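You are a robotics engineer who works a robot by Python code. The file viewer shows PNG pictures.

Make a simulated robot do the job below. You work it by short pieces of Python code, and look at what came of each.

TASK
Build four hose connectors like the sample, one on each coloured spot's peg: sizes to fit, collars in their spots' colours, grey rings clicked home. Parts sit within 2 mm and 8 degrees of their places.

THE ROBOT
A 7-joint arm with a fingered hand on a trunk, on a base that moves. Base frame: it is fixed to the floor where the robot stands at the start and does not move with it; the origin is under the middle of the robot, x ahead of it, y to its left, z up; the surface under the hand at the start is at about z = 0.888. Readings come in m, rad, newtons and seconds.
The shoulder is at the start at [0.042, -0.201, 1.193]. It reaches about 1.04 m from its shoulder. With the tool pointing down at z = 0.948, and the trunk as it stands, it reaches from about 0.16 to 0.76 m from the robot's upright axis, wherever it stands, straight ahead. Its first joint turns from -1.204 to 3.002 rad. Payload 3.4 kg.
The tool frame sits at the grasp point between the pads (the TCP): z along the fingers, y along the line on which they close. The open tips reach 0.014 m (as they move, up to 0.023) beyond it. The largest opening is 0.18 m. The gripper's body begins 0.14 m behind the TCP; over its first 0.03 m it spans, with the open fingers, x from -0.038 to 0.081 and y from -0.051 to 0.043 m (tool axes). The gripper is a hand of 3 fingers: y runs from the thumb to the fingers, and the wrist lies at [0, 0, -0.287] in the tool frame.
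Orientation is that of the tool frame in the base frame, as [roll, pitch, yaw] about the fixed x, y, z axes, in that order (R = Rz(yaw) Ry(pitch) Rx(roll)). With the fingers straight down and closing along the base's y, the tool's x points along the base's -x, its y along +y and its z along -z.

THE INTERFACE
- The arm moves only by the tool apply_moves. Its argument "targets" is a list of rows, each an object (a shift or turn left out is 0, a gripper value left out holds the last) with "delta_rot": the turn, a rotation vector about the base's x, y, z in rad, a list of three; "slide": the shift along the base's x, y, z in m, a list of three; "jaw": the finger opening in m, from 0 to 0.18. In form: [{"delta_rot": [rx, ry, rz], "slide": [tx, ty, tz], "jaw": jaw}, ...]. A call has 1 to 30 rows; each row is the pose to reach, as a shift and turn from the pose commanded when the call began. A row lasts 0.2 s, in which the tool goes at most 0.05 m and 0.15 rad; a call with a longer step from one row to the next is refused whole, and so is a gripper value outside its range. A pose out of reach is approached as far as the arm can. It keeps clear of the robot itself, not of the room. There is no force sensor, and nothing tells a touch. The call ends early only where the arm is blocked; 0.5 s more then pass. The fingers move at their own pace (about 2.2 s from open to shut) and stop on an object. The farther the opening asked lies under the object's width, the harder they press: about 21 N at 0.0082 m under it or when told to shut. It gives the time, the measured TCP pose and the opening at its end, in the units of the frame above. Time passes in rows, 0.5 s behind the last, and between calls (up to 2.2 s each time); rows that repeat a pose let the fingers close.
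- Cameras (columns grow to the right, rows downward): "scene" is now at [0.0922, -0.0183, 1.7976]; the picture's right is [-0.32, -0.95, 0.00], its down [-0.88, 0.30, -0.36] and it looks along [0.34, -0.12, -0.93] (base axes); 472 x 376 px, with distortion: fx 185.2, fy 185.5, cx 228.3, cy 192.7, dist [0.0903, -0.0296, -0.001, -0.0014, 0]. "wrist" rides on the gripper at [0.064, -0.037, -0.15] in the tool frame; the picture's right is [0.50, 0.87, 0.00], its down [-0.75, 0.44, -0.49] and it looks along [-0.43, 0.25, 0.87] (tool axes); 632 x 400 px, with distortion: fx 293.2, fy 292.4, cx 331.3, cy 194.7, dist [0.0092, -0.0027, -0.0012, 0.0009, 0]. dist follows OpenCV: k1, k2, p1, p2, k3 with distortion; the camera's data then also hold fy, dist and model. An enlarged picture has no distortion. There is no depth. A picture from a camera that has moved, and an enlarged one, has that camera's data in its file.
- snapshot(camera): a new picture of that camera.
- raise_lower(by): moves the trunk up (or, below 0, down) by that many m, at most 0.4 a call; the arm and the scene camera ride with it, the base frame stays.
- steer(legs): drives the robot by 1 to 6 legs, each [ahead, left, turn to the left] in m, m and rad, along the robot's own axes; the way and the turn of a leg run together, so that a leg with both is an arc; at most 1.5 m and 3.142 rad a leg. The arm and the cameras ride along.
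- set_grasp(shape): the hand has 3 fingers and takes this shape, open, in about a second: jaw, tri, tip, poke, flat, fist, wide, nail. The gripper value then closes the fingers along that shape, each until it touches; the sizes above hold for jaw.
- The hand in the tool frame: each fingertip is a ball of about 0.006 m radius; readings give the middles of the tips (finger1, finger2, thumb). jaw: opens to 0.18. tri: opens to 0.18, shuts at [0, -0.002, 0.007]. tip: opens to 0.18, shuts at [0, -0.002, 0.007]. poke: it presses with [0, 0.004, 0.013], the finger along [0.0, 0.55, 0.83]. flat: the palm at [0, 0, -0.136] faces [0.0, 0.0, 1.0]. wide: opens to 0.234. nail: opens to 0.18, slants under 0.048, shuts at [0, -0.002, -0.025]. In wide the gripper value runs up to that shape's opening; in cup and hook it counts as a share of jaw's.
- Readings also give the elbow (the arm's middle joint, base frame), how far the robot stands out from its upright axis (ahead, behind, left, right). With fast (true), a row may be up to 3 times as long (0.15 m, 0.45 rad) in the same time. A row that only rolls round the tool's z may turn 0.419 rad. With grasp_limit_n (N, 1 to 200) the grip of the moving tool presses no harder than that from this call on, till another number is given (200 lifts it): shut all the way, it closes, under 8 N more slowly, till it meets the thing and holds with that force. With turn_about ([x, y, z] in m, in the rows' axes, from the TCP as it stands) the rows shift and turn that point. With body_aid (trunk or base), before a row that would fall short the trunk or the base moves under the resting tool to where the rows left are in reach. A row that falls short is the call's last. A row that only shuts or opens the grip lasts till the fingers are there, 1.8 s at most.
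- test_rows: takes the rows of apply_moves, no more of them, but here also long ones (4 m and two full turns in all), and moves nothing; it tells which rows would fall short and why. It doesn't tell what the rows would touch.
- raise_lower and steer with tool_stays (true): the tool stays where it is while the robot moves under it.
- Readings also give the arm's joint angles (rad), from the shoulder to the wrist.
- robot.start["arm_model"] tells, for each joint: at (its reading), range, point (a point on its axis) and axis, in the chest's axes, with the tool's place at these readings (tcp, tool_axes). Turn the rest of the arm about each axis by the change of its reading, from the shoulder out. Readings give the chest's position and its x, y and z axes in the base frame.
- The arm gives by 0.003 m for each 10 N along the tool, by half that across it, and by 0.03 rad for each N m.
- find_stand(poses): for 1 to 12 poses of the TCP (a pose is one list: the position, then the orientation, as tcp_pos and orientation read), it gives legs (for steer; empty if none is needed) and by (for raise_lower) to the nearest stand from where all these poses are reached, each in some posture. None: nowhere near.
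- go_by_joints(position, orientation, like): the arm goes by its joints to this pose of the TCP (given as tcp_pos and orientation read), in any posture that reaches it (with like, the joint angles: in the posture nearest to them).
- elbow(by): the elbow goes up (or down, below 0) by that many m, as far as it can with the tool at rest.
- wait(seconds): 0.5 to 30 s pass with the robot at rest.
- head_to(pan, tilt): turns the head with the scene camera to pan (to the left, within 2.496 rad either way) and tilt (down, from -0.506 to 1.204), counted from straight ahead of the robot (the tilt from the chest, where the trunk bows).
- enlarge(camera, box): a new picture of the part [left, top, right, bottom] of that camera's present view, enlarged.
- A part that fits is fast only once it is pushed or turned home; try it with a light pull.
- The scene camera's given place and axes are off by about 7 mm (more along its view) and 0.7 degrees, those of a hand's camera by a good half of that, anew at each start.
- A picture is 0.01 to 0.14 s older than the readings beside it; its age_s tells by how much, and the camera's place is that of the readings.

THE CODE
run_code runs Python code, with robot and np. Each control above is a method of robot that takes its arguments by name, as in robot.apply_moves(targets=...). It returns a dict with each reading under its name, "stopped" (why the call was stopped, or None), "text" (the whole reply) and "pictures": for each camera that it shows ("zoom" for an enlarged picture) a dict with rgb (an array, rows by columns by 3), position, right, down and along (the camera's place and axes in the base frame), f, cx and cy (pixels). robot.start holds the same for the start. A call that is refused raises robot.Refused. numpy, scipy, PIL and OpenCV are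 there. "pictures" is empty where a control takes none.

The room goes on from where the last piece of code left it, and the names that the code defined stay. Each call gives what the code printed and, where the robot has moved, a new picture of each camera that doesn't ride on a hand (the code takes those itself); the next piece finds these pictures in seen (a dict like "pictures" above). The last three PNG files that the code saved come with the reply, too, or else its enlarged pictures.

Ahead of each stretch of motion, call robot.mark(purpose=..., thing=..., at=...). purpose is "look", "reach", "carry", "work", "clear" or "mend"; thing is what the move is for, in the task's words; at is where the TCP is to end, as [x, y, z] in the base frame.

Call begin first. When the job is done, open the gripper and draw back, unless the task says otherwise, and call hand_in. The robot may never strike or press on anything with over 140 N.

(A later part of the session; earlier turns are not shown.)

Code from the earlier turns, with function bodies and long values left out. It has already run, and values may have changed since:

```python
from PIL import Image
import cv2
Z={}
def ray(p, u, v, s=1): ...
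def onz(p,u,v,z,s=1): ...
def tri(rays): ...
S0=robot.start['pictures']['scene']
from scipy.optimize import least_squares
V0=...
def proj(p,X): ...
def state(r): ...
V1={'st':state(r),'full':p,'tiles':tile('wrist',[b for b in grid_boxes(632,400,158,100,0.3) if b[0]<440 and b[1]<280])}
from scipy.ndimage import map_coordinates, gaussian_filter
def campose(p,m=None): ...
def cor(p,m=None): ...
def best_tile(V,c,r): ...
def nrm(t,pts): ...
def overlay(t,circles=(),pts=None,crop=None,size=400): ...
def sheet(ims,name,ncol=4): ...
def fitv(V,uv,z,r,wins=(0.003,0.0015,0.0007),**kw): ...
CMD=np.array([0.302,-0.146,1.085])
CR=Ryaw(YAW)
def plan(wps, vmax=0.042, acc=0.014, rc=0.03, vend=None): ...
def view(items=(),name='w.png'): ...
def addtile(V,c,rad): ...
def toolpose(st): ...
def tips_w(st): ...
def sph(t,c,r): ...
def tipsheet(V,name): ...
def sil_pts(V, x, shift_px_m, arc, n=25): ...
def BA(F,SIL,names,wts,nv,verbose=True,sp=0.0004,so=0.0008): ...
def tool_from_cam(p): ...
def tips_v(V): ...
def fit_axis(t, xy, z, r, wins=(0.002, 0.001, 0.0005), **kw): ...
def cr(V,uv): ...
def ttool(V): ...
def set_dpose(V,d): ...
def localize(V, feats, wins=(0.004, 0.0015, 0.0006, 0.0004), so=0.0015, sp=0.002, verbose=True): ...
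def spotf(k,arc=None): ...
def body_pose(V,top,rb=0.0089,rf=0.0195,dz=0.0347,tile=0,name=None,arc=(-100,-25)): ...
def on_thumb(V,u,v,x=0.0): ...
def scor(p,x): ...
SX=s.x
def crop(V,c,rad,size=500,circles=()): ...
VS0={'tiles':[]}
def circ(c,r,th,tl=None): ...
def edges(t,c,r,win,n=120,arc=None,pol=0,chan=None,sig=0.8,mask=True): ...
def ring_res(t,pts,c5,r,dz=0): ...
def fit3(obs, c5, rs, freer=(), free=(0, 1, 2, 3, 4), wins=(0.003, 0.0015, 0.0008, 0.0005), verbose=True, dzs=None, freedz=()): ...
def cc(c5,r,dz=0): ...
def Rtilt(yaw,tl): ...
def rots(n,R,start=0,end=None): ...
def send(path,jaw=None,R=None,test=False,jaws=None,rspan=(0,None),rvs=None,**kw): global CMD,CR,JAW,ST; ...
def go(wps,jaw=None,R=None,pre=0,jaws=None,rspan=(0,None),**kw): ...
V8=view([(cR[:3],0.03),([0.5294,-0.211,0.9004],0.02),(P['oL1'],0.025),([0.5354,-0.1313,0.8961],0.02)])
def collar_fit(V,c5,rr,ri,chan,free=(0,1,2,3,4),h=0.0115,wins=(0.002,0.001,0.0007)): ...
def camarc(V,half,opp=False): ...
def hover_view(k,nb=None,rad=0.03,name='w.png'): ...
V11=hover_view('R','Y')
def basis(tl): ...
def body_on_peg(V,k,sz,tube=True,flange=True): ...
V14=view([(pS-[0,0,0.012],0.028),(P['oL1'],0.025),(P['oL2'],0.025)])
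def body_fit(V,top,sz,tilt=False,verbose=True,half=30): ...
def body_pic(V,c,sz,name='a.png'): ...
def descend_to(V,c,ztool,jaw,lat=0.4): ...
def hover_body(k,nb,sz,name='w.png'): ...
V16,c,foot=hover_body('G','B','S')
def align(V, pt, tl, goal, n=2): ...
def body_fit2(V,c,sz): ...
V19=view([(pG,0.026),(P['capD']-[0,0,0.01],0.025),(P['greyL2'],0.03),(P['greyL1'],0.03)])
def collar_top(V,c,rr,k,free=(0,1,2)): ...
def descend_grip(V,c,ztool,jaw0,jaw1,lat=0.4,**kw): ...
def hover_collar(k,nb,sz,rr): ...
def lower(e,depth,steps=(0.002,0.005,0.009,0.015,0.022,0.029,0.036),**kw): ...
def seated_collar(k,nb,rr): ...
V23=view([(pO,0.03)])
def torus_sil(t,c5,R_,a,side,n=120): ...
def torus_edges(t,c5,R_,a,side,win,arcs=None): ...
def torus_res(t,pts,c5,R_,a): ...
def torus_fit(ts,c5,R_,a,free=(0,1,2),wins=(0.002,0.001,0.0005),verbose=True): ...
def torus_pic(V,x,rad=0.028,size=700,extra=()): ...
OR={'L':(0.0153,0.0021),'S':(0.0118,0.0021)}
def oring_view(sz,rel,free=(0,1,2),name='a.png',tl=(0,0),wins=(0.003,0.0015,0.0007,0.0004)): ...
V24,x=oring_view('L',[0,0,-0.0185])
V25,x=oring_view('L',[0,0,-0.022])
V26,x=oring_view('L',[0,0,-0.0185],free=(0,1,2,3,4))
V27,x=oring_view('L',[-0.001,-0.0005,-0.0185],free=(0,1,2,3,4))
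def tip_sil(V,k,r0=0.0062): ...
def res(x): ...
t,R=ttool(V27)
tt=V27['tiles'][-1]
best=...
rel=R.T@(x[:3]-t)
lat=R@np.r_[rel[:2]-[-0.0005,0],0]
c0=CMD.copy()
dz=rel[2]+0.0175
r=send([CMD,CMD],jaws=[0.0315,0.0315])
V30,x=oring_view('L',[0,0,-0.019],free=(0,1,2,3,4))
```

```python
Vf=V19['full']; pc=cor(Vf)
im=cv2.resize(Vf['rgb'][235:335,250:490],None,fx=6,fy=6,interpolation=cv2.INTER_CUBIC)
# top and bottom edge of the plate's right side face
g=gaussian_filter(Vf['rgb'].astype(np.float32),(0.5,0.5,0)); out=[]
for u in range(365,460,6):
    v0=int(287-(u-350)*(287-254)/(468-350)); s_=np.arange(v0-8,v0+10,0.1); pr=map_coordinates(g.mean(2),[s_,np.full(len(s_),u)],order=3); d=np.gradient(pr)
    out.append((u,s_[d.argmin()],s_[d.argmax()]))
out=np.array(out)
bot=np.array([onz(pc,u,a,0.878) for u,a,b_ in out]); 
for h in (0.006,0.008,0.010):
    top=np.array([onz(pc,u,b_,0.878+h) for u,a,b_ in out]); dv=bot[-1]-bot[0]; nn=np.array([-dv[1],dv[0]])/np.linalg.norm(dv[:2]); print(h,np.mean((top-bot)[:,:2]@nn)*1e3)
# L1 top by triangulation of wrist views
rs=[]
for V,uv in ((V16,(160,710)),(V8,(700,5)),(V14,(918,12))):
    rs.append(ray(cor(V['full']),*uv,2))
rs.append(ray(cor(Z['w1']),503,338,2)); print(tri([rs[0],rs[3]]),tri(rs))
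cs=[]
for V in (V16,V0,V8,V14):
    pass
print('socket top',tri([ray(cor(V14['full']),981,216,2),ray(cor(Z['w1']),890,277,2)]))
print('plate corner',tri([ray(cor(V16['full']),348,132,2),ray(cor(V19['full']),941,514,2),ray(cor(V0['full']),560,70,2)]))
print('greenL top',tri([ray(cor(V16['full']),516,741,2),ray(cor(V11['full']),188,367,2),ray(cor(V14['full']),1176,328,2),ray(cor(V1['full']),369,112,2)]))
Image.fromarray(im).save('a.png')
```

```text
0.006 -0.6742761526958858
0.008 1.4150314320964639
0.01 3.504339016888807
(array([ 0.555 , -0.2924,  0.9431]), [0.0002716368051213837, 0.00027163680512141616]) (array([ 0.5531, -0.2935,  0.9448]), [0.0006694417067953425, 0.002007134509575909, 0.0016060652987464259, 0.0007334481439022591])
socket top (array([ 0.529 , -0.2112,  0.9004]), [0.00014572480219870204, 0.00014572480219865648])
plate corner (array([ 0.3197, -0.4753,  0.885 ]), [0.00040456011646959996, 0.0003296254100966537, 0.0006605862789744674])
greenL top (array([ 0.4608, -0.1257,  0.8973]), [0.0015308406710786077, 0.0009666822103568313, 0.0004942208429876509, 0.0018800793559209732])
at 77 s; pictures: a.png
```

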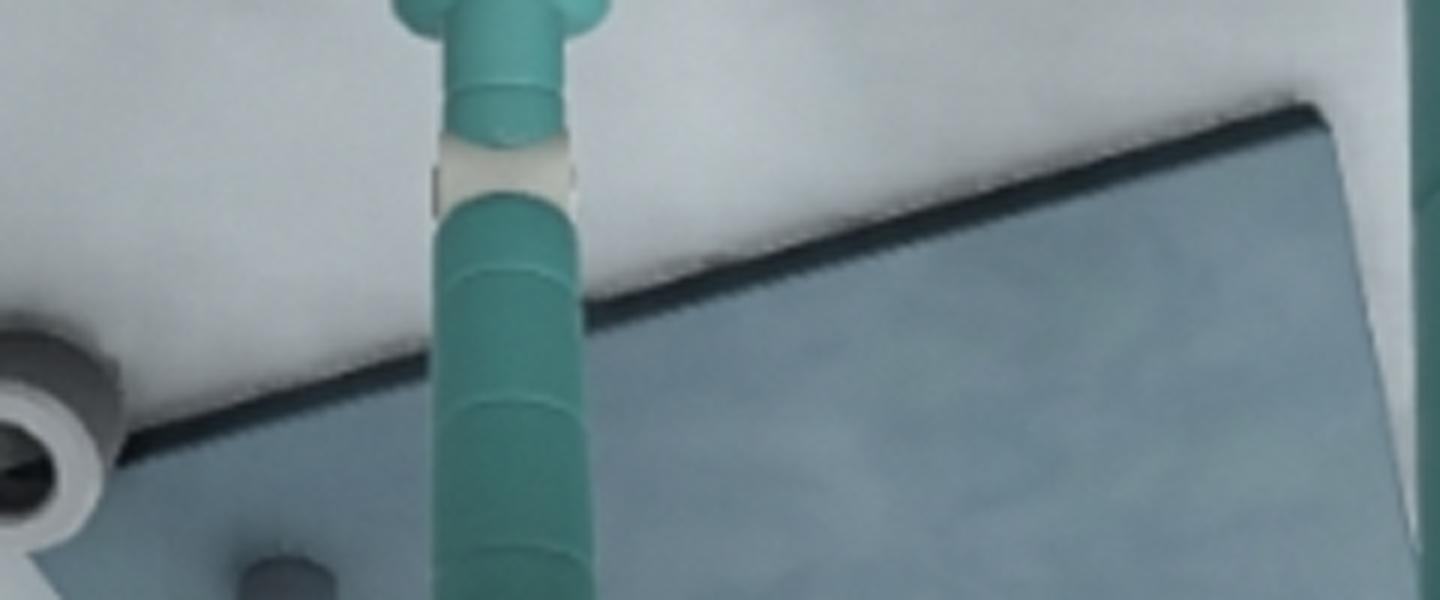

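```python
c=CMD+[0,0,0.0071]
r=send([CMD+[0,0,0.003],c,c],jaws=[0.039,0.039,0.039]); print(r['fingertips'])
V31,x=oring_view('L',[0,0,-0.018],name=None)
r=send([c,c,c],jaws=[0,0,0],grasp_limit_n=1); print(r['fingertips'])
V32,x=oring_view('L',[0,0,-0.018],free=(0,1,2,3,4))
```

```text
t 78.6 tcp [0.6502, -0.176, 0.8621] err mm [ 0.5 -0.5  0.3] rot [ 0.002  0.002 -0.004] w 0.0385 q [ 1.12  0.47 -1.33  0.88 -1.9   1.34  1.37] 
[[0.0223, 0.0113, -0.0251], [-0.0221, 0.0115, -0.0247], [0.0001, -0.0246, -0.0247]]
c [ 0.651  -0.174   0.8815] tilt [0. 0.] R,a [15.3  2.1] med 0.049 [99, 97]
in tool [ -1.5087  -0.756  -18.2582] tool [ 0.6493 -0.1742  0.8632]
t 79.8 tcp [0.6502, -0.1761, 0.8623] err mm [ 0.5 -0.6  0.5] rot [ 0.002  0.002 -0.004] w 0.0321 q [ 1.12  0.47 -1.33  0.88 -1.9   1.34  1.37] 
[[0.0192, 0.0106, -0.0251], [-0.0193, 0.0106, -0.0251], [-0.0002, -0.0214, -0.0252]]
c [ 0.6503 -0.1726  0.8809] tilt [-0.4 -0.6] R,a [15.3  2.1] med 0.027 [76, 102]
in tool [ -1.7748   0.927  -17.4479] tool [ 0.6493 -0.1744  0.8634]
at 80 s; pictures: scene, a.png
```

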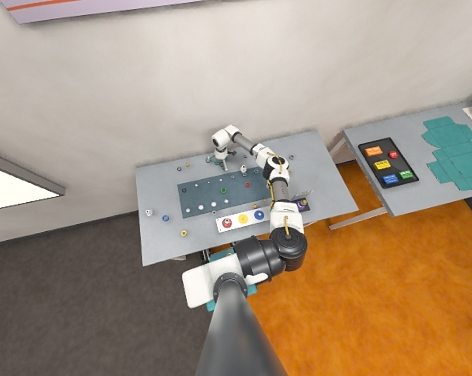

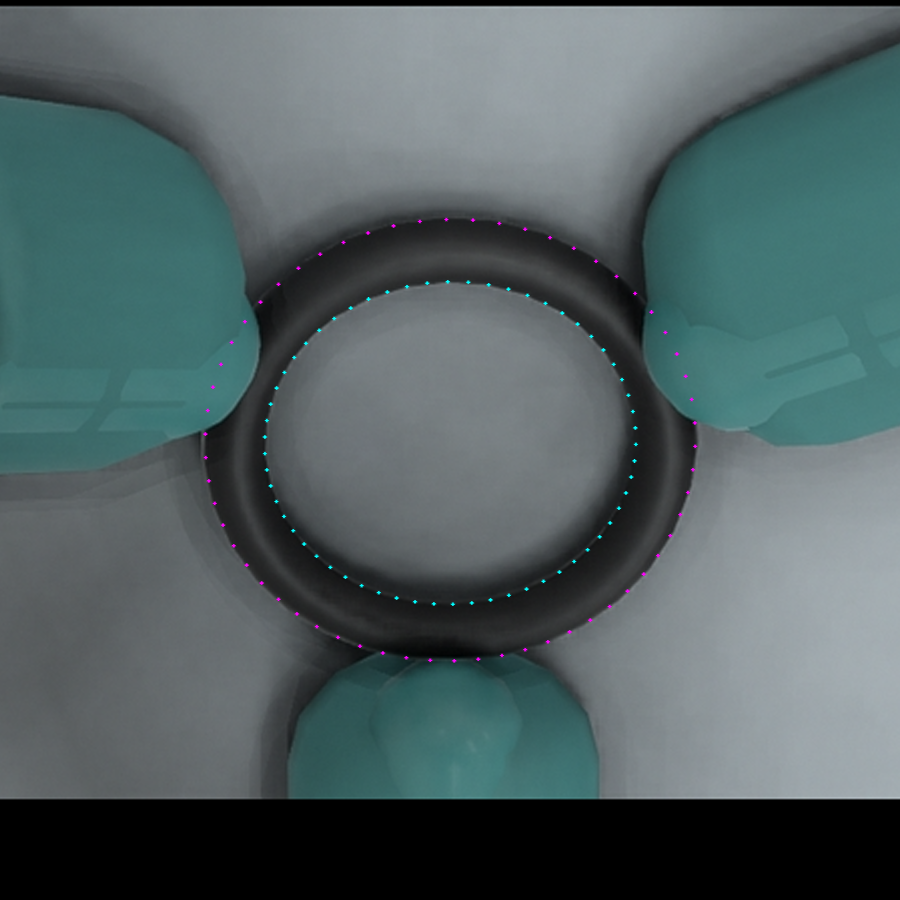

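```python
r=send([CMD+[0,0,z] for z in (0.004,0.010)]); print(r['fingertips'])
V33,x=oring_view('L',[-0.001,0.0,-0.016],free=(0,1,2,3,4))
```

```text
t 80.9 tcp [0.6494, -0.1752, 0.8721] err mm [-0.3  0.3  0.3] rot [ 0.002  0.002 -0.004] w 0.0215 q [ 1.13  0.48 -1.33  0.9  -1.9   1.35  1.38] 
[[0.0143, 0.0079, -0.0245], [-0.0153, 0.0094, -0.025], [0.0004, -0.0178, -0.0246]]
c [ 0.6511 -0.1728  0.8807] tilt [-0.2 -0.6] R,a [15.3  2.1] med 0.041 [56, 66]
in tool [-1.501   0.0757 -8.1026] tool [ 0.6499 -0.1737  0.8726]
at 81 s; pictures: scene, a.png
```

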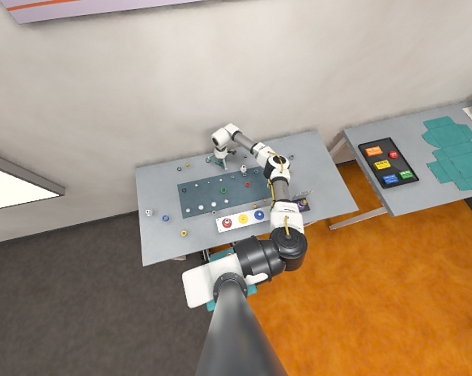

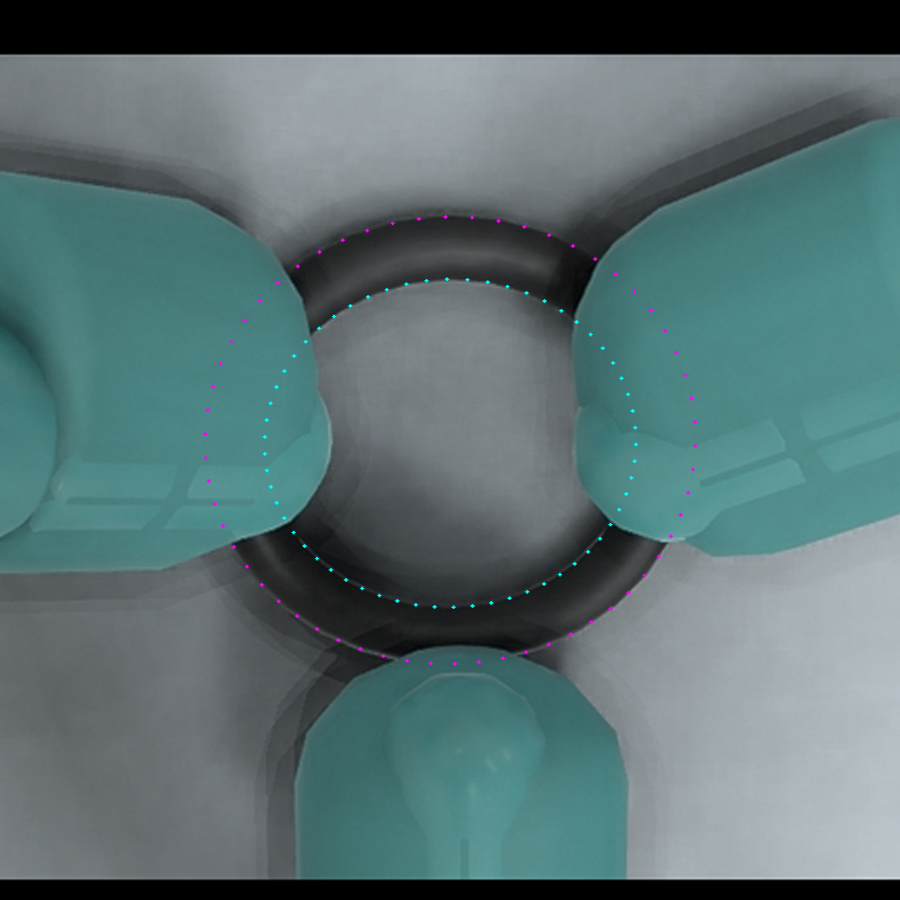

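```python
w=robot.snapshot(camera='wrist'); print(w['text'],{k:v for k,v in w.items() if k not in('pictures','text')})
V34=view([(CMD+CR@np.array([0,0,-0.015]),0.03)],name=None)
def ball3(V,k):
    o=tip_sil(V,k)
    if o is None: return None
    t,pp,xx=o; oo,R=campose(t); d=nrm(t,pp)@R.T; d/=np.linalg.norm(d,axis=1)[:,None]
    s=least_squares(lambda e:np.r_[(np.linalg.norm(np.cross(xx+e-oo,d),axis=1)-0.0064)/0.0002,e/0.0006],np.zeros(3),x_scale=1e-3,loss='soft_l1')
    t0,R0_=tool_from_cam(V['full']); return R0_.T@(xx+s.x-t0)
for nm,V in (('V26',V26),('V30',V30),('V31',V31),('V32',V32)):
    print(nm,[None if b_ is None else np.round(b_*1e3,1) for b_ in (ball3(V,0),ball3(V,2))])
ims=[crop(V32,tips_v(V32)[k]+[0,0,-0.004],0.013,600) for k in range(3)]+[crop(V34,CMD+CR@np.array([0,0,-0.015]),0.03,600)]
sheet(ims,'a.png',2)
```

```text
taken {'stopped': None, 'taken': ''}
V26 [array([ 17.8,   9.7, -26.1]), array([ -1.1, -21.5, -25.5])]
V30 [array([ 17.8,  10.1, -26.3]), array([ -0.3, -19.7, -29. ])]
V31 [array([ 21.3,  11.8, -25.5]), array([ -0.9, -24.7, -25. ])]
V32 [array([ 18.7,  10.7, -25.3]), array([ -0.7, -21.8, -25.3])]
at 81 s; pictures: a.png
```

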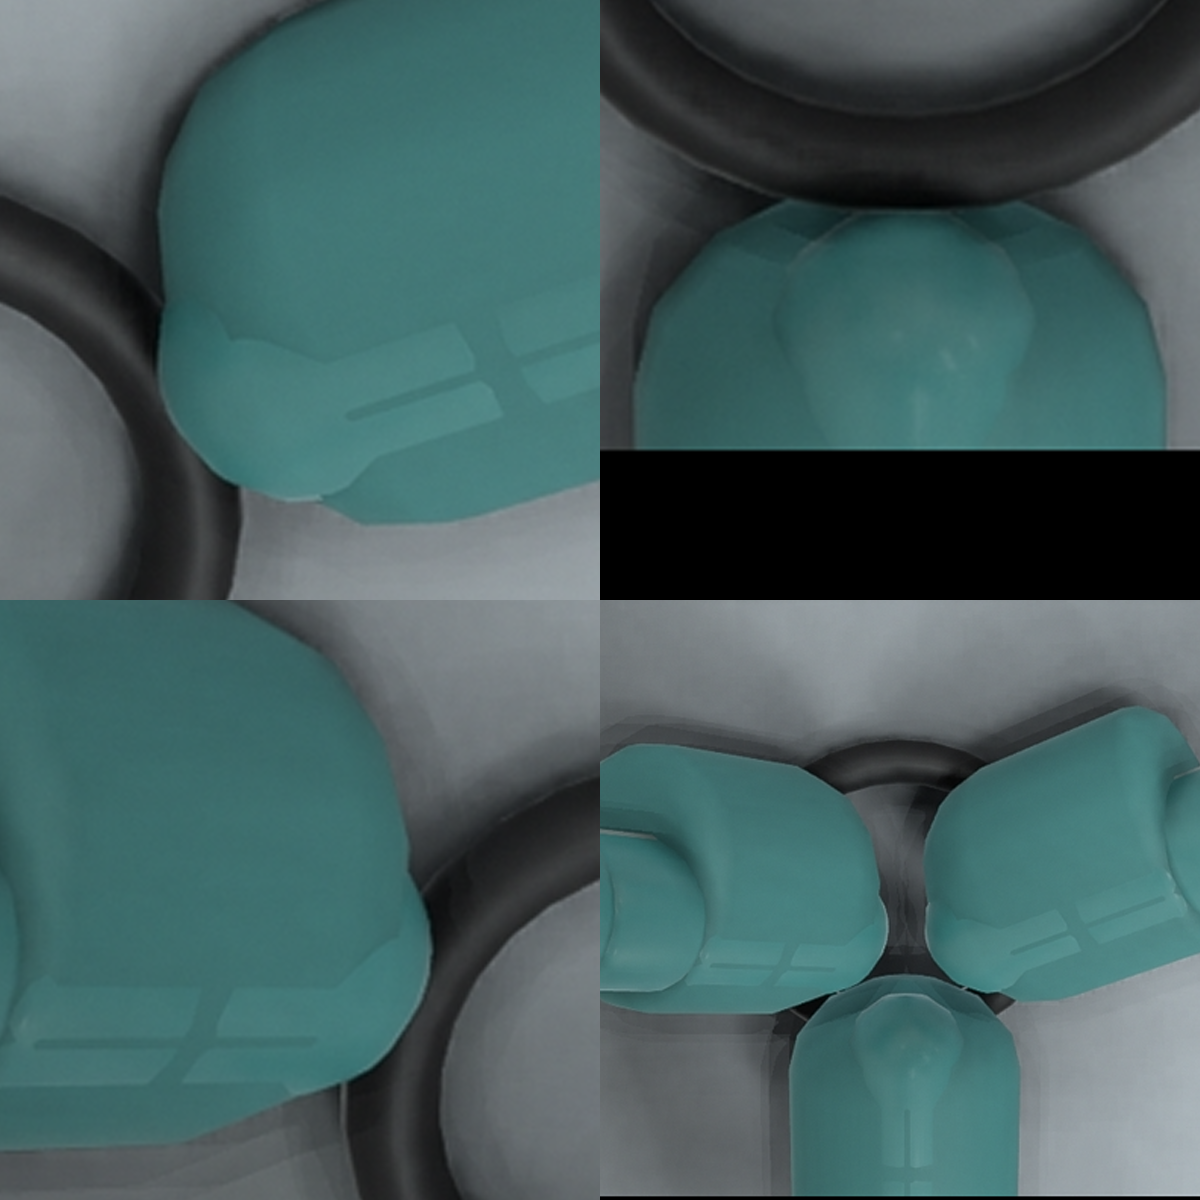

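```python
def tipcrop(V,k,rad=0.014,size=500,ref=None):
    t0,R0_=tool_from_cam(V['full']); x=t0+R0_@np.array(ref[k]); W={'tiles':[{a:b for a,b in t.items() if a!='dpose'} for t in V['tiles']]}
    im=crop(W,x,rad,size); return np.clip((im.astype(float)-20)*1.7,0,255).astype(np.uint8)
ref=V23['st']['fingertips']
ims=[tipcrop(V,k,ref=ref) for k in (1,0,2) for V in (V23,V24,V25)]
sheet(ims,'a.png',3)
```

```text
at 81 s; pictures: a.png
```

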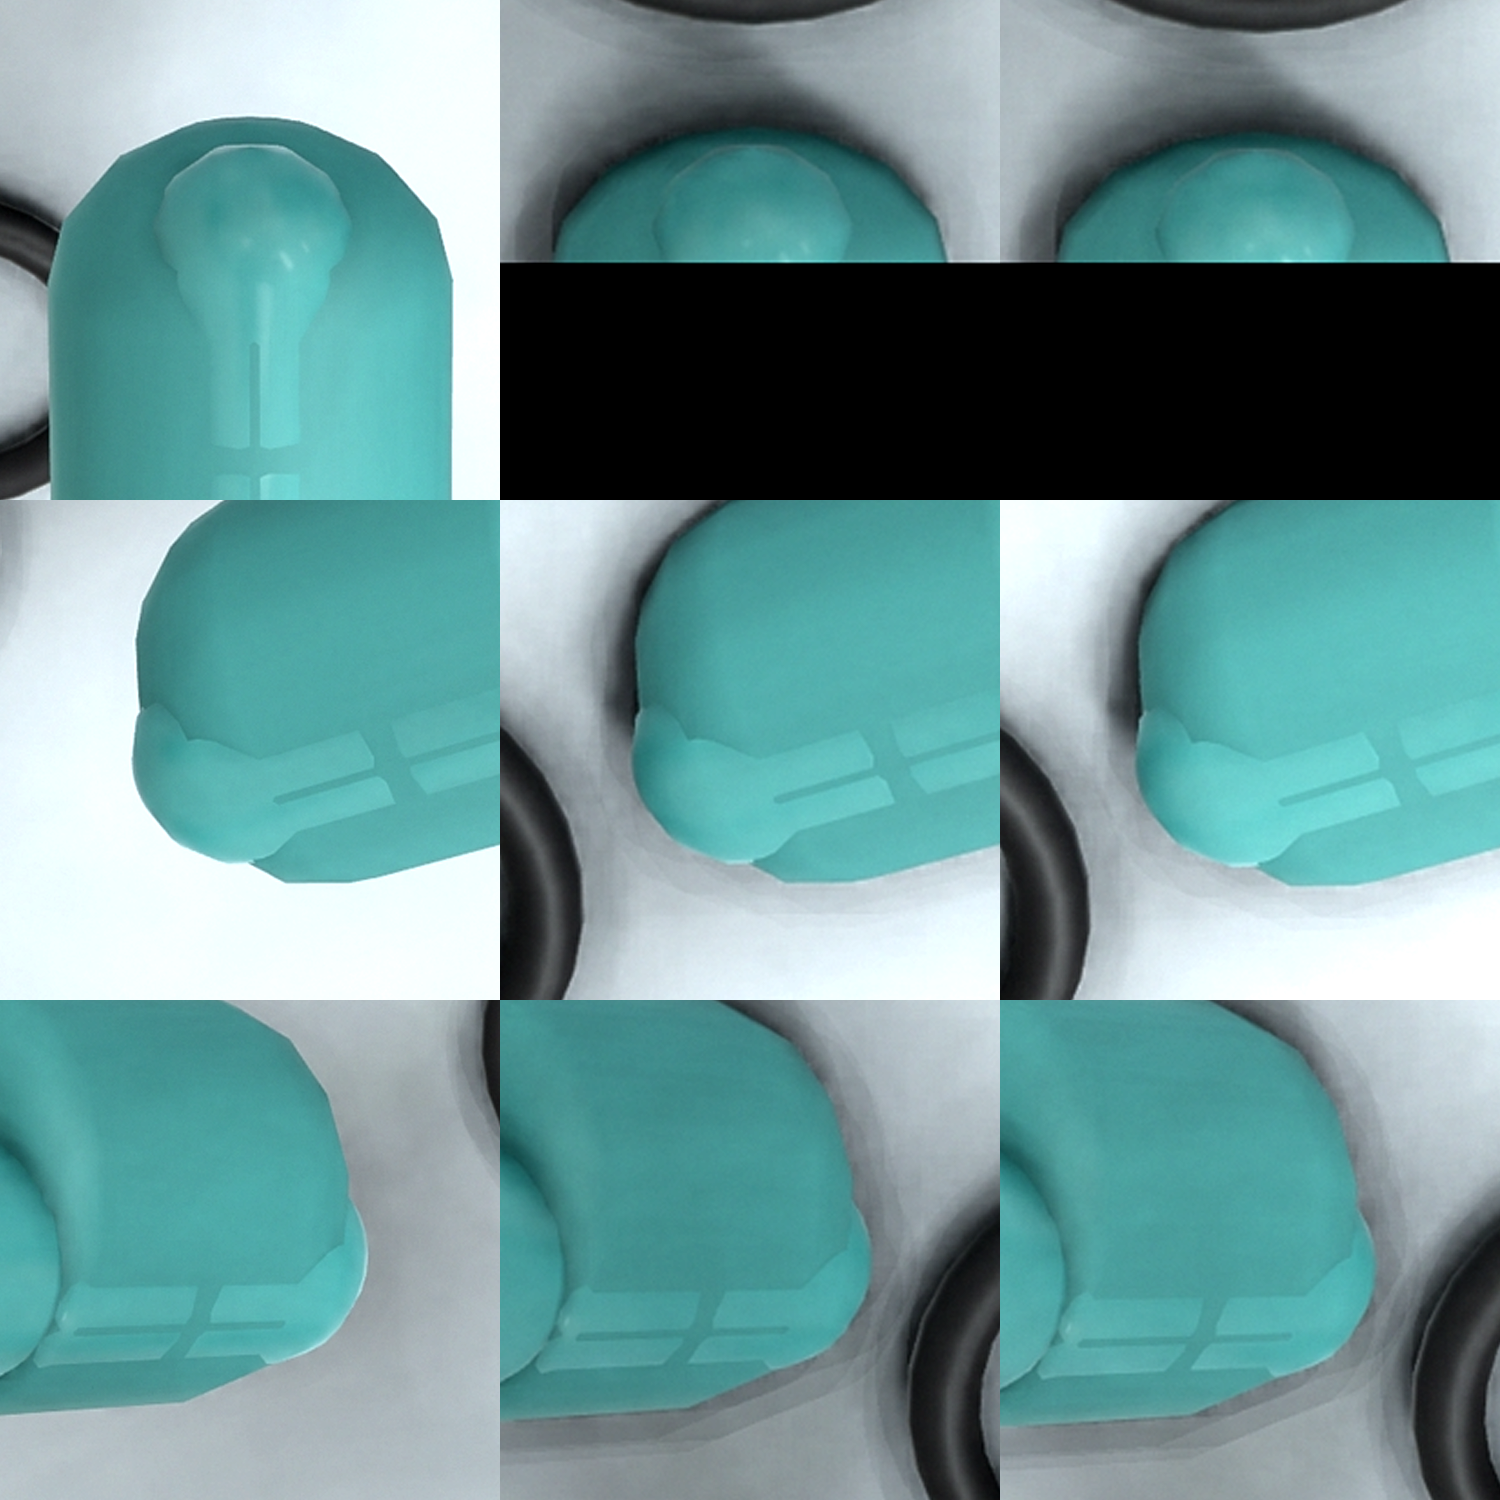

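```python
def crop_px(V,c,rad,size,u,v):
    W={'tiles':[{a:b for a,b in t.items() if a!='dpose'} for t in V['tiles']]}
    t=best_tile(W,np.array(c),rad); pc=cor(t); uv=proj(pc,c)[0]; h=rad*t['f']/np.dot(np.array(c)-pc['position'],pc['along']); k=size/(2*h)
    return ray(pc,(u-size/2)/k+uv[0],(v-size/2)/k+uv[1])
t0,R0_=tool_from_cam(V23['full']); x=t0+R0_@np.array(ref[2]); pts=[]
for u,v in ((283,326),(76,331)):
    o,d=crop_px(V23,x,0.014,500,u,v); o=R0_.T@(o-t0); d=R0_.T@d; pts.append(o+d*(ref[2][0]-o[0])/d[0])
print(np.array(pts)*1e3,'slant',np.degrees(np.arctan2(abs(pts[1][1]-pts[0][1]),abs(pts[1][2]-pts[0][2]))))
c0=np.r_[0.5445,0.113,0.894,-0.45,0.03]
ta,tb=best_tile(V0,c0[:3],0.02),best_tile(VS0,c0[:3],0.02)
xs=torus_fit([ta,tb],c0,*OR['S'],free=(0,1,2,3,4),wins=(0.003,0.002,0.0012,0.0008))
xs=torus_fit([ta,tb],xs[:5],*OR['S'],free=(0,1,2,3,4,5),wins=(0.0012,0.0008))
pin=tri([ray(cor(V8['full']),921,711,2),ray(cor(V0['full']),975,613,2)]); print('pin',pin)
sheet([torus_pic(V0,xs,0.025,600),torus_pic(VS0,xs,0.025,600),crop({'tiles':[V8['full']]},xs[:3],0.025,600,[torus_sil(V8['full'],xs[:5],xs[5],xs[6],1,60)[0]])],'a.png',3)
print('wall/table far edge',[onz(cor(V23['full']),u,v,0.878,2) for u,v in ((330,290),(560,625))],[onz(cor(V8['full']),u,v,0.878,2) for u,v in ((100,290),(500,745))])
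```

```text
[[ -0.1    -26.1153 -32.2778]
 [ -0.1    -35.913  -42.9566]] slant 42.53587769148133
c [0.5401 0.1118 0.8926] tilt [-19.1  -0.3] R,a [11.8  2.1] med 0.221 [73, 88, 120, 92]
c [0.5401 0.1118 0.8926] tilt [-18.8  -0. ] R,a [11.85  2.1 ] med 0.219 [74, 87, 120, 91]
pin (array([0.5537, 0.108 , 0.8918]), [0.001158543847015118, 0.0011585438470152352])
wall/table far edge [array([ 0.7543, -0.2213,  0.878 ]), array([ 0.77  , -0.0272,  0.878 ])] [array([ 0.7471, -0.3054,  0.878 ]), array([ 0.7667, -0.0373,  0.878 ])]
at 81 s; pictures: a.png
```

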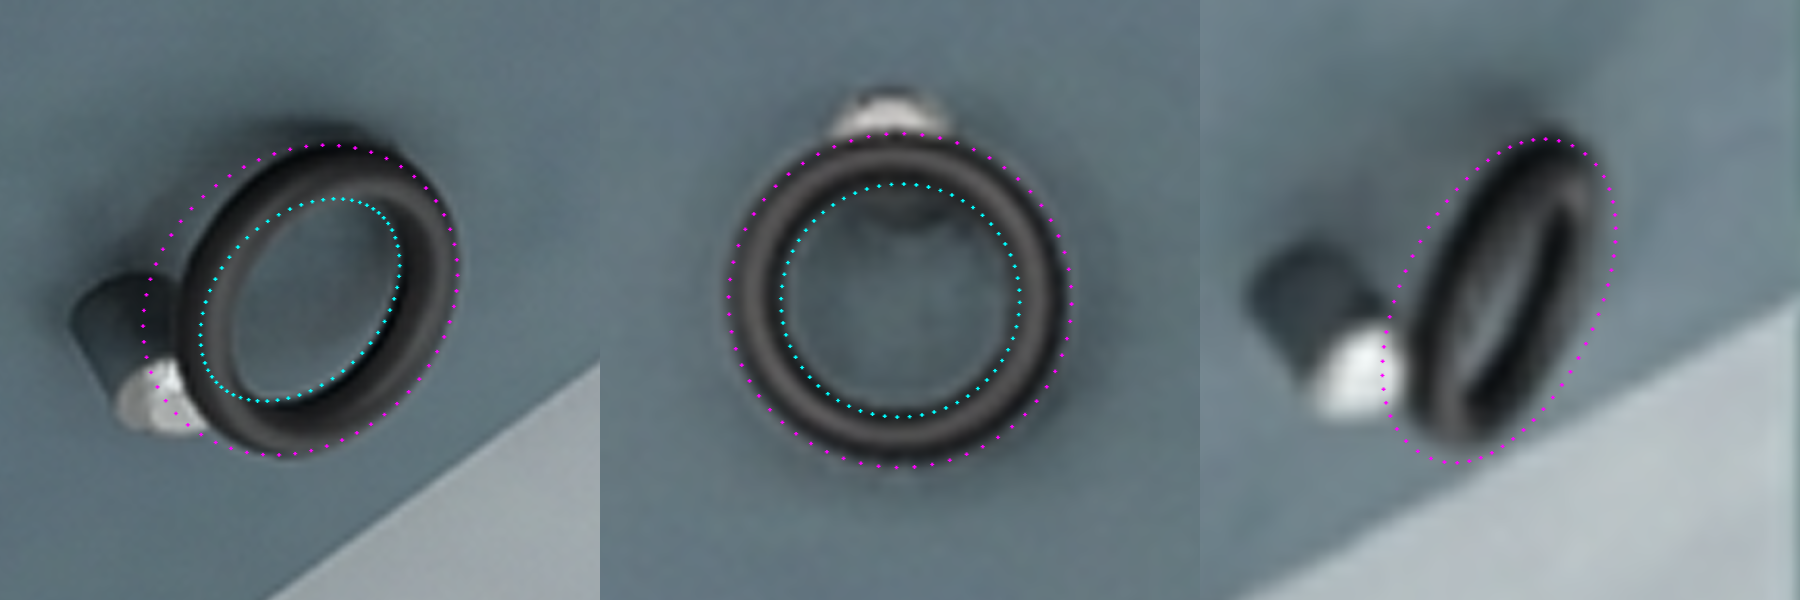

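```python
robot.mark(purpose='mend',thing='large black O-ring',at=[0.651,-0.173,0.893])
r=go([[CMD[0]+0.001,CMD[1]+0.001,0.925]],jaw=0.03,grasp_limit_n=200)
r=robot.set_grasp(shape='jaw'); ST=r
r=send([CMD],jaw=0.041)
r=send([CMD+[0,0,-z] for z in (0.006,0.016,0.024,0.028)],jaw=0.041); print(r['fingertips'])
V35,x=oring_view('L',[0,0,0.0165])
```

```text
t 82.7 tcp [0.6504, -0.1736, 0.9251] err mm [-0.3  0.9  0.1] rot [ 0.002  0.002 -0.004] w 0.0303 q [ 1.19  0.52 -1.32  1.   -1.88  1.44  1.42] 
t 86.2 tcp [0.6504, -0.1737, 0.9251] err mm [-0.3  0.8  0.1] rot [ 0.002  0.002 -0.004] w 0.0412 q [ 1.19  0.52 -1.32  1.   -1.88  1.44  1.42] 
t 87.5 tcp [0.652, -0.1757, 0.8977] err mm [ 1.3 -1.2  0.7] rot [ 0.     0.004 -0.004] w 0.0412 q [ 1.16  0.49 -1.32  0.95 -1.89  1.4   1.4 ] 
[[0.0231, 0.0126, 0.0072], [-0.0223, 0.0129, 0.0072], [-0.0001, -0.0271, 0.007]]
c [ 0.6504 -0.1741  0.8803] tilt [0. 0.] R,a [15.3  2.1] med 0.045 [114, 98]
in tool [-0.2756  0.5118 17.545 ] tool [ 0.6505 -0.1747  0.8978]
at 87 s; pictures: scene, a.png
```

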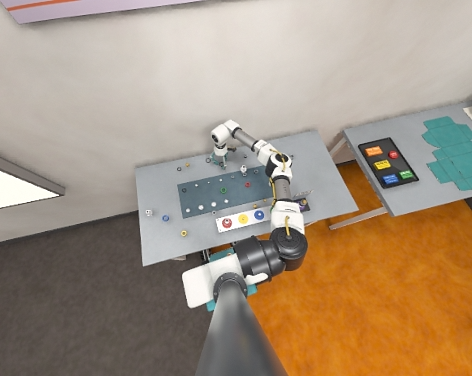

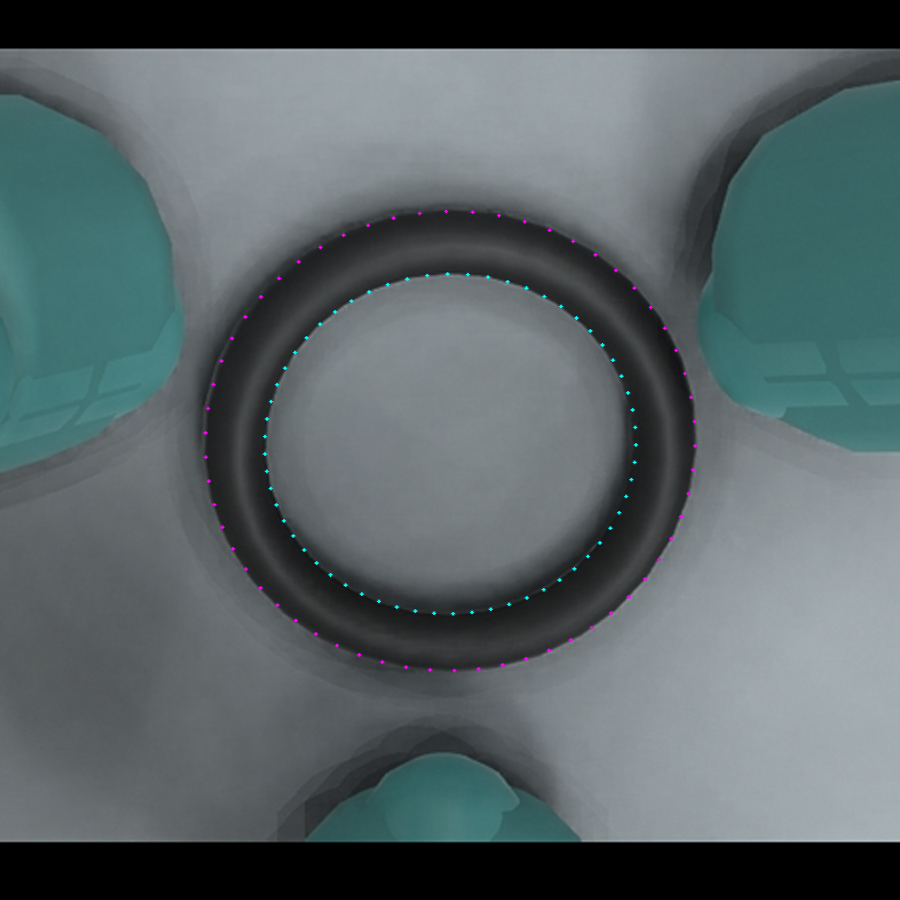

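```python
r=send([CMD+[0,0,-0.004],CMD+[0,0,-0.008]]); print(r['fingertips'])
V36,x=oring_view('L',[0,0,0.013])
```

```text
t 88.1 tcp [0.6519, -0.1738, 0.8941] err mm [1.2 0.7 5.1] rot [ 0.002  0.001 -0.004] w 0.0419 q [ 1.15  0.49 -1.32  0.93 -1.89  1.39  1.39] 
[[0.0231, 0.0126, 0.0072], [-0.0222, 0.0131, 0.0066], [-0.0001, -0.0271, 0.007]]
c [ 0.6505 -0.1739  0.8799] tilt [0. 0.] R,a [15.3  2.1] med 0.042 [113, 98]
in tool [ 0.3837 -0.2777 14.2101] tool [ 0.6507 -0.1736  0.8941]
at 88 s; pictures: scene, a.png
```

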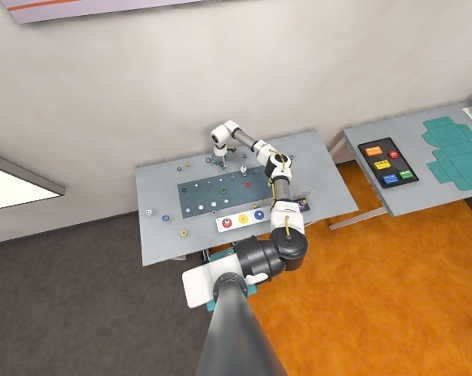

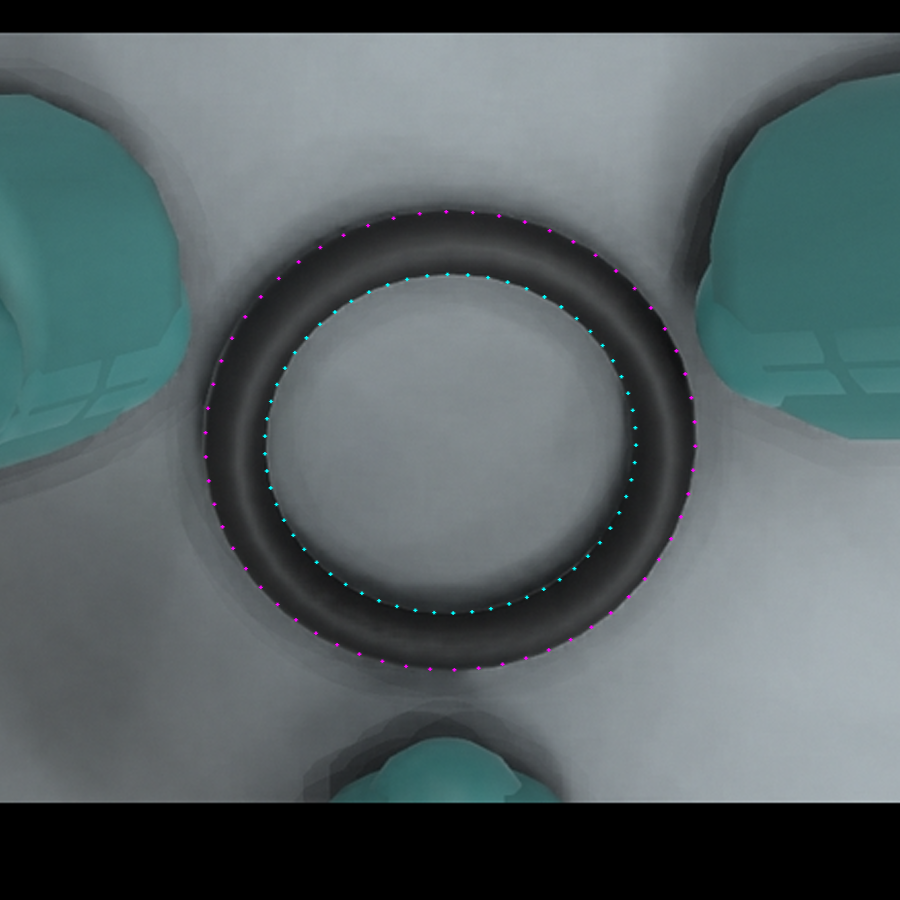

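```python
r=send([CMD,CMD],jaws=[0.0335,0.0335],grasp_limit_n=2); print(r['fingertips'])
V37,x=oring_view('L',[0,0,0.014],free=(0,1,2,3,4),name='b.png')
```

```text
t 88.8 tcp [0.6521, -0.1734, 0.894] err mm [1.4 1.1 5. ] rot [ 0.002  0.001 -0.004] w 0.0397 q [ 1.16  0.49 -1.32  0.93 -1.89  1.39  1.39] 
[[0.0223, 0.0119, 0.0076], [-0.0199, 0.0124, 0.0075], [-0.0003, -0.0262, 0.0072]]
c [ 0.6506 -0.1739  0.8796] tilt [-0.5 -0.3] R,a [15.3  2.1] med 0.041 [111, 101]
in tool [ 0.6759 -0.4488 14.4257] tool [ 0.6509 -0.1732  0.894 ]
at 89 s; pictures: scene, b.png
```

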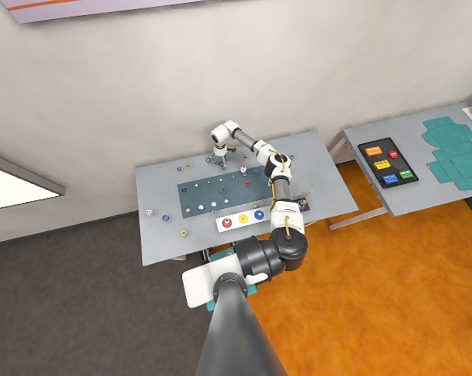

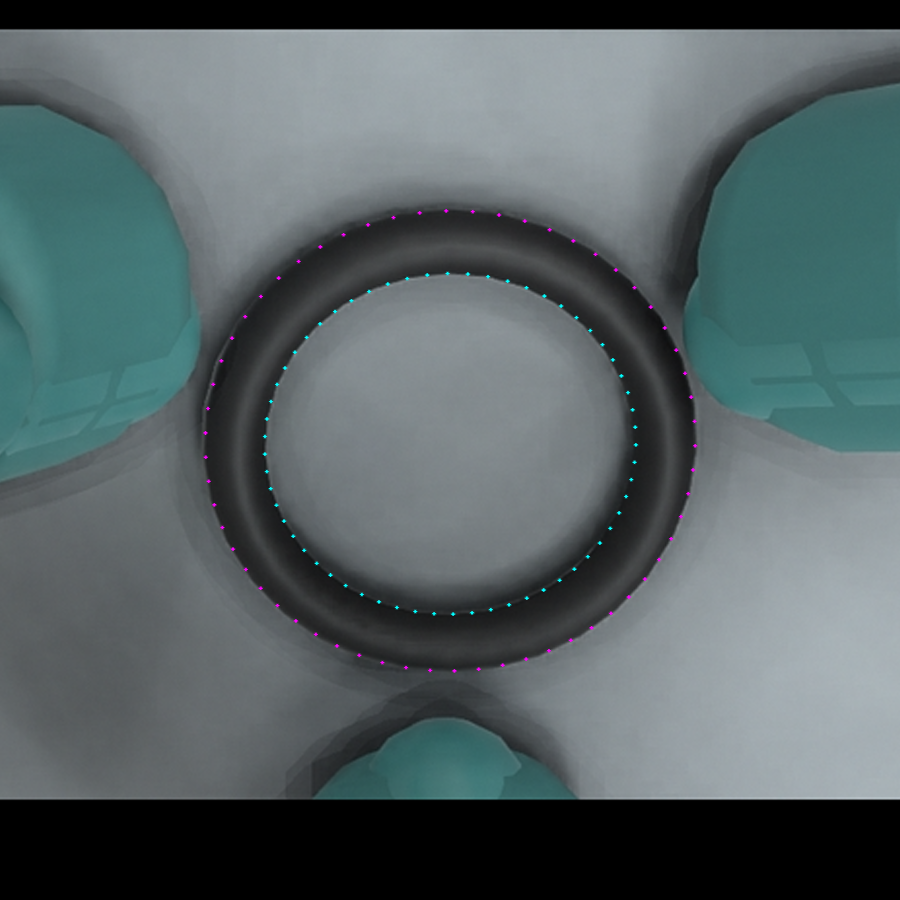

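```python
V38,x=oring_view('L',[0,0,0.014],free=(0,1,2,3,4),name='b.png')
```

```text
c [ 0.6506 -0.1739  0.8796] tilt [-0.5 -0.3] R,a [15.3  2.1] med 0.04 [113, 100]
in tool [ 0.6751 -0.4508 14.4271] tool [ 0.6509 -0.1732  0.894 ]
at 89 s; pictures: b.png
```

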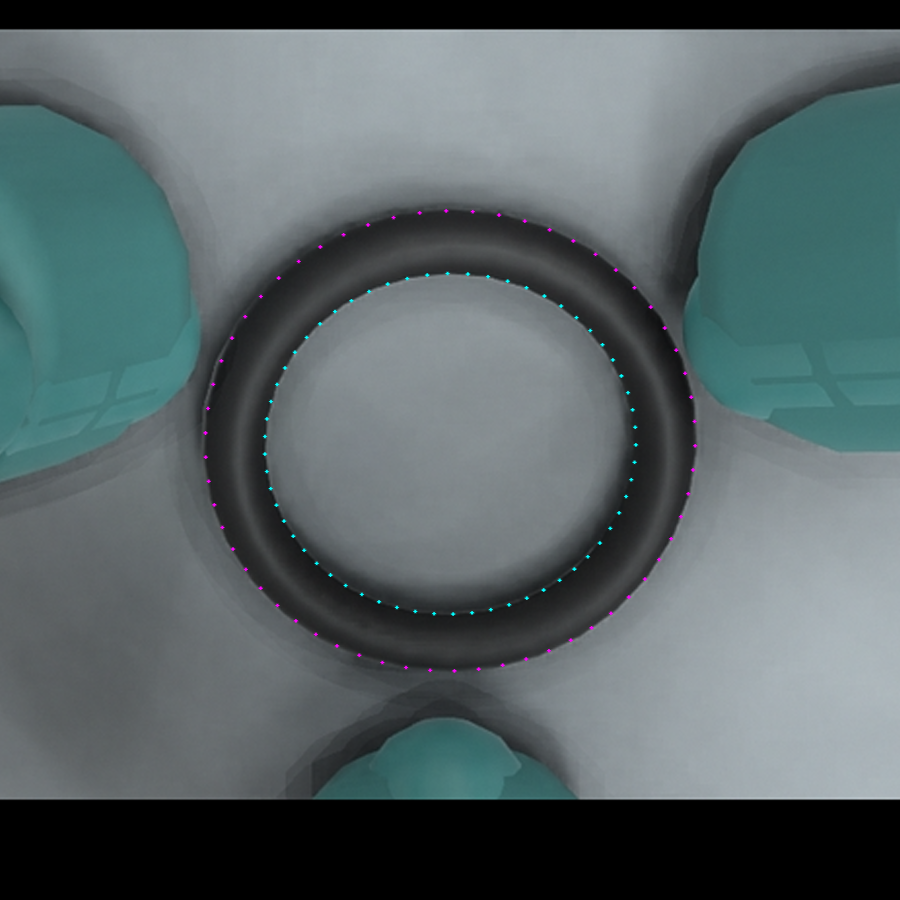

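```python
c=CMD+[0,0,0.0038]
r=send([c,c,c,c],jaws=[0.030]*4,grasp_limit_n=2); print(r['fingertips'])
V39,x=oring_view('L',[0,0,0.014],free=(0,1,2,3,4),name='b.png')
```

```text
t 89.8 tcp [0.6522, -0.1735, 0.894] err mm [1.5 1.  1.2] rot [-0.     0.001 -0.004] w 0.0339 q [ 1.16  0.49 -1.32  0.94 -1.89  1.39  1.4 ] 
[[0.0173, 0.0098, 0.0067], [-0.0181, 0.0095, 0.0068], [-0.0008, -0.023, 0.007]]
c [ 0.6527 -0.1726  0.8796] tilt [-0.3 -0.7] R,a [15.3  2.1] med 0.055 [87, 99]
in tool [-1.0703 -1.0143 14.7721] tool [ 0.6513 -0.1724  0.8944]
at 90 s; pictures: scene, b.png
```

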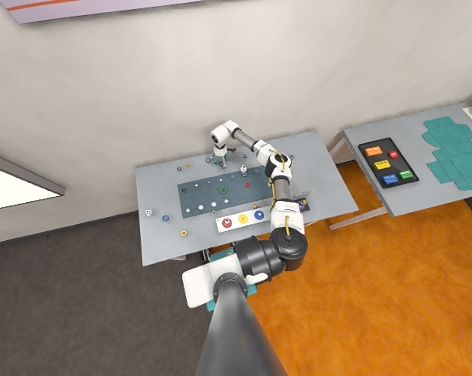

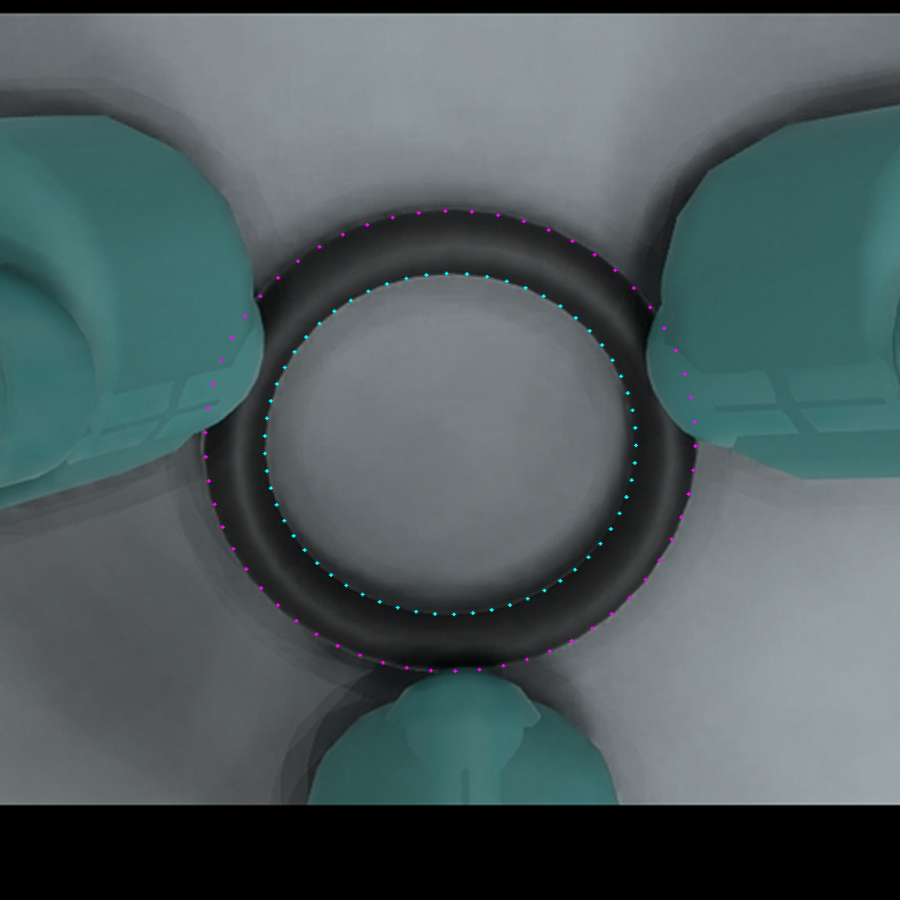

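```python
r=send([CMD+[0,0,z] for z in (0.003,0.006)]); print(r['fingertips'])
V40,x=oring_view('L',[-0.001,-0.001,0.0175],free=(0,1,2,3,4),name='b.png')
```

```text
t 90.9 tcp [0.6509, -0.174, 0.8996] err mm [0.2 0.5 0.8] rot [ 0.     0.004 -0.004] w 0.0308 q [ 1.16  0.5  -1.32  0.95 -1.89  1.4   1.4 ] 
[[0.0183, 0.0098, 0.0069], [-0.0181, 0.0095, 0.0068], [-0.0002, -0.0224, 0.0067]]
c [ 0.651  -0.1733  0.8798] tilt [ 0.  -0.6] R,a [15.3  2.1] med 0.046 [87, 99]
in tool [-0.0636 -0.2501 20.0313] tool [ 0.6508 -0.1732  0.8998]
at 91 s; pictures: scene, b.png
```

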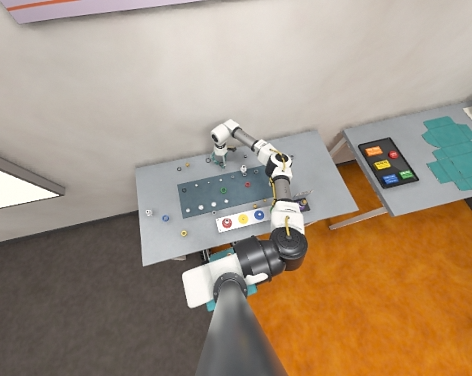

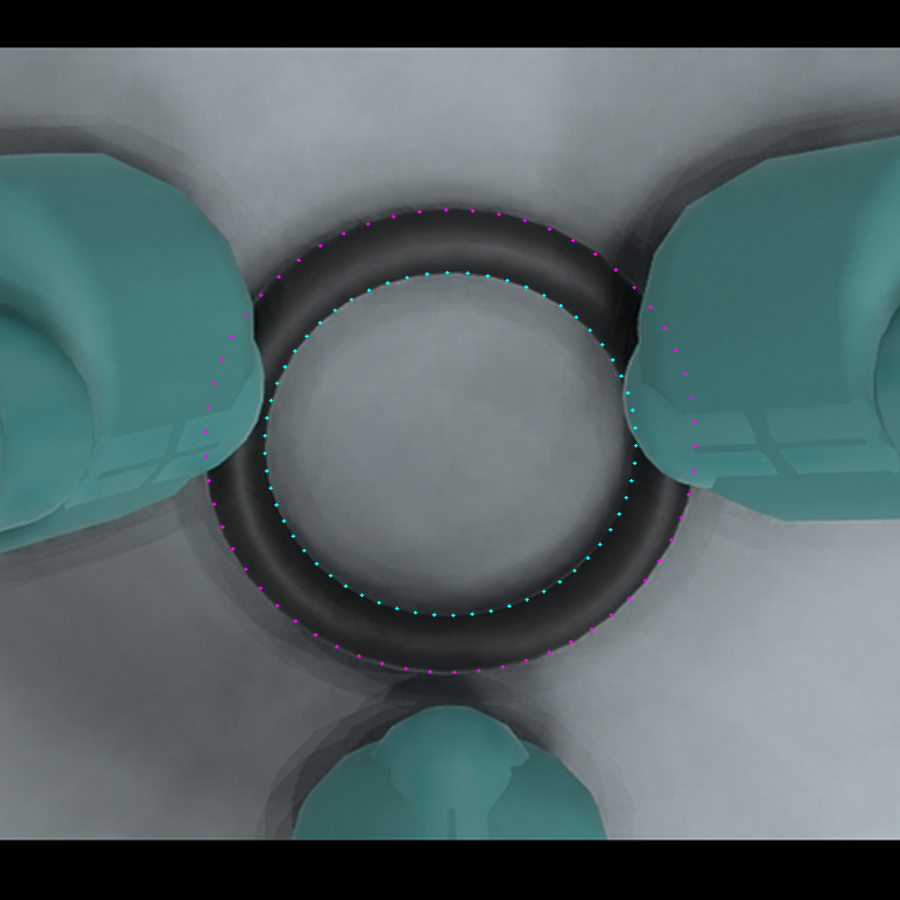

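```python
best=None
for tx in (-0.45,-0.55,-0.65):
  for zz in (0.894,0.896):
    y=torus_fit([ta,tb],np.r_[0.540,0.111,zz,tx,0.03],*OR['S'],free=(0,1,2,3,4),wins=(0.002,0.0012,0.0008))
xs=y
sheet([torus_pic(V0,xs,0.025,600),torus_pic(VS0,xs,0.025,600),crop({'tiles':[V8['full']]},xs[:3],0.025,600,[torus_sil(V8['full'],xs[:5],xs[5],xs[6],1,60)[0]])],'a.png',3)
S0c=scor(S0,SX)
print('wall foot',[onz(S0c,u,v,0.0) for u,v in ((5,240),(60,228),(118,215))])
print('table corners',onz(S0c,120.5,160,0.878),onz(S0c,125,280.5,0.878))
```

```text
c [0.5401 0.1118 0.8925] tilt [-19.4  -0.6] R,a [11.8  2.1] med 0.222 [71, 89, 120, 92]
c [0.5396 0.1116 0.8934] tilt [-19.9   4.2] R,a [11.8  2.1] med 0.273 [97, 56, 120, 101]
c [0.5401 0.1118 0.8926] tilt [-19.3  -0.4] R,a [11.8  2.1] med 0.217 [71, 89, 120, 92]
c [0.5395 0.1117 0.8935] tilt [-21.2   5. ] R,a [11.8  2.1] med 0.291 [91, 49, 120, 94]
c [0.5401 0.1118 0.8925] tilt [-19.7  -0.6] R,a [11.8  2.1] med 0.218 [73, 91, 120, 92]
c [0.5395 0.1117 0.8935] tilt [-20.9   4.7] R,a [11.8  2.1] med 0.294 [91, 49, 120, 94]
wall foot [array([0.9474, 1.7872, 0.    ]), array([0.9087, 1.3443, 0.    ]), array([ 0.8686,  0.8479, -0.    ])]
table corners [0.7996 0.3755 0.878 ] [0.1825 0.4259 0.878 ]
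at 91 s; pictures: a.png
```

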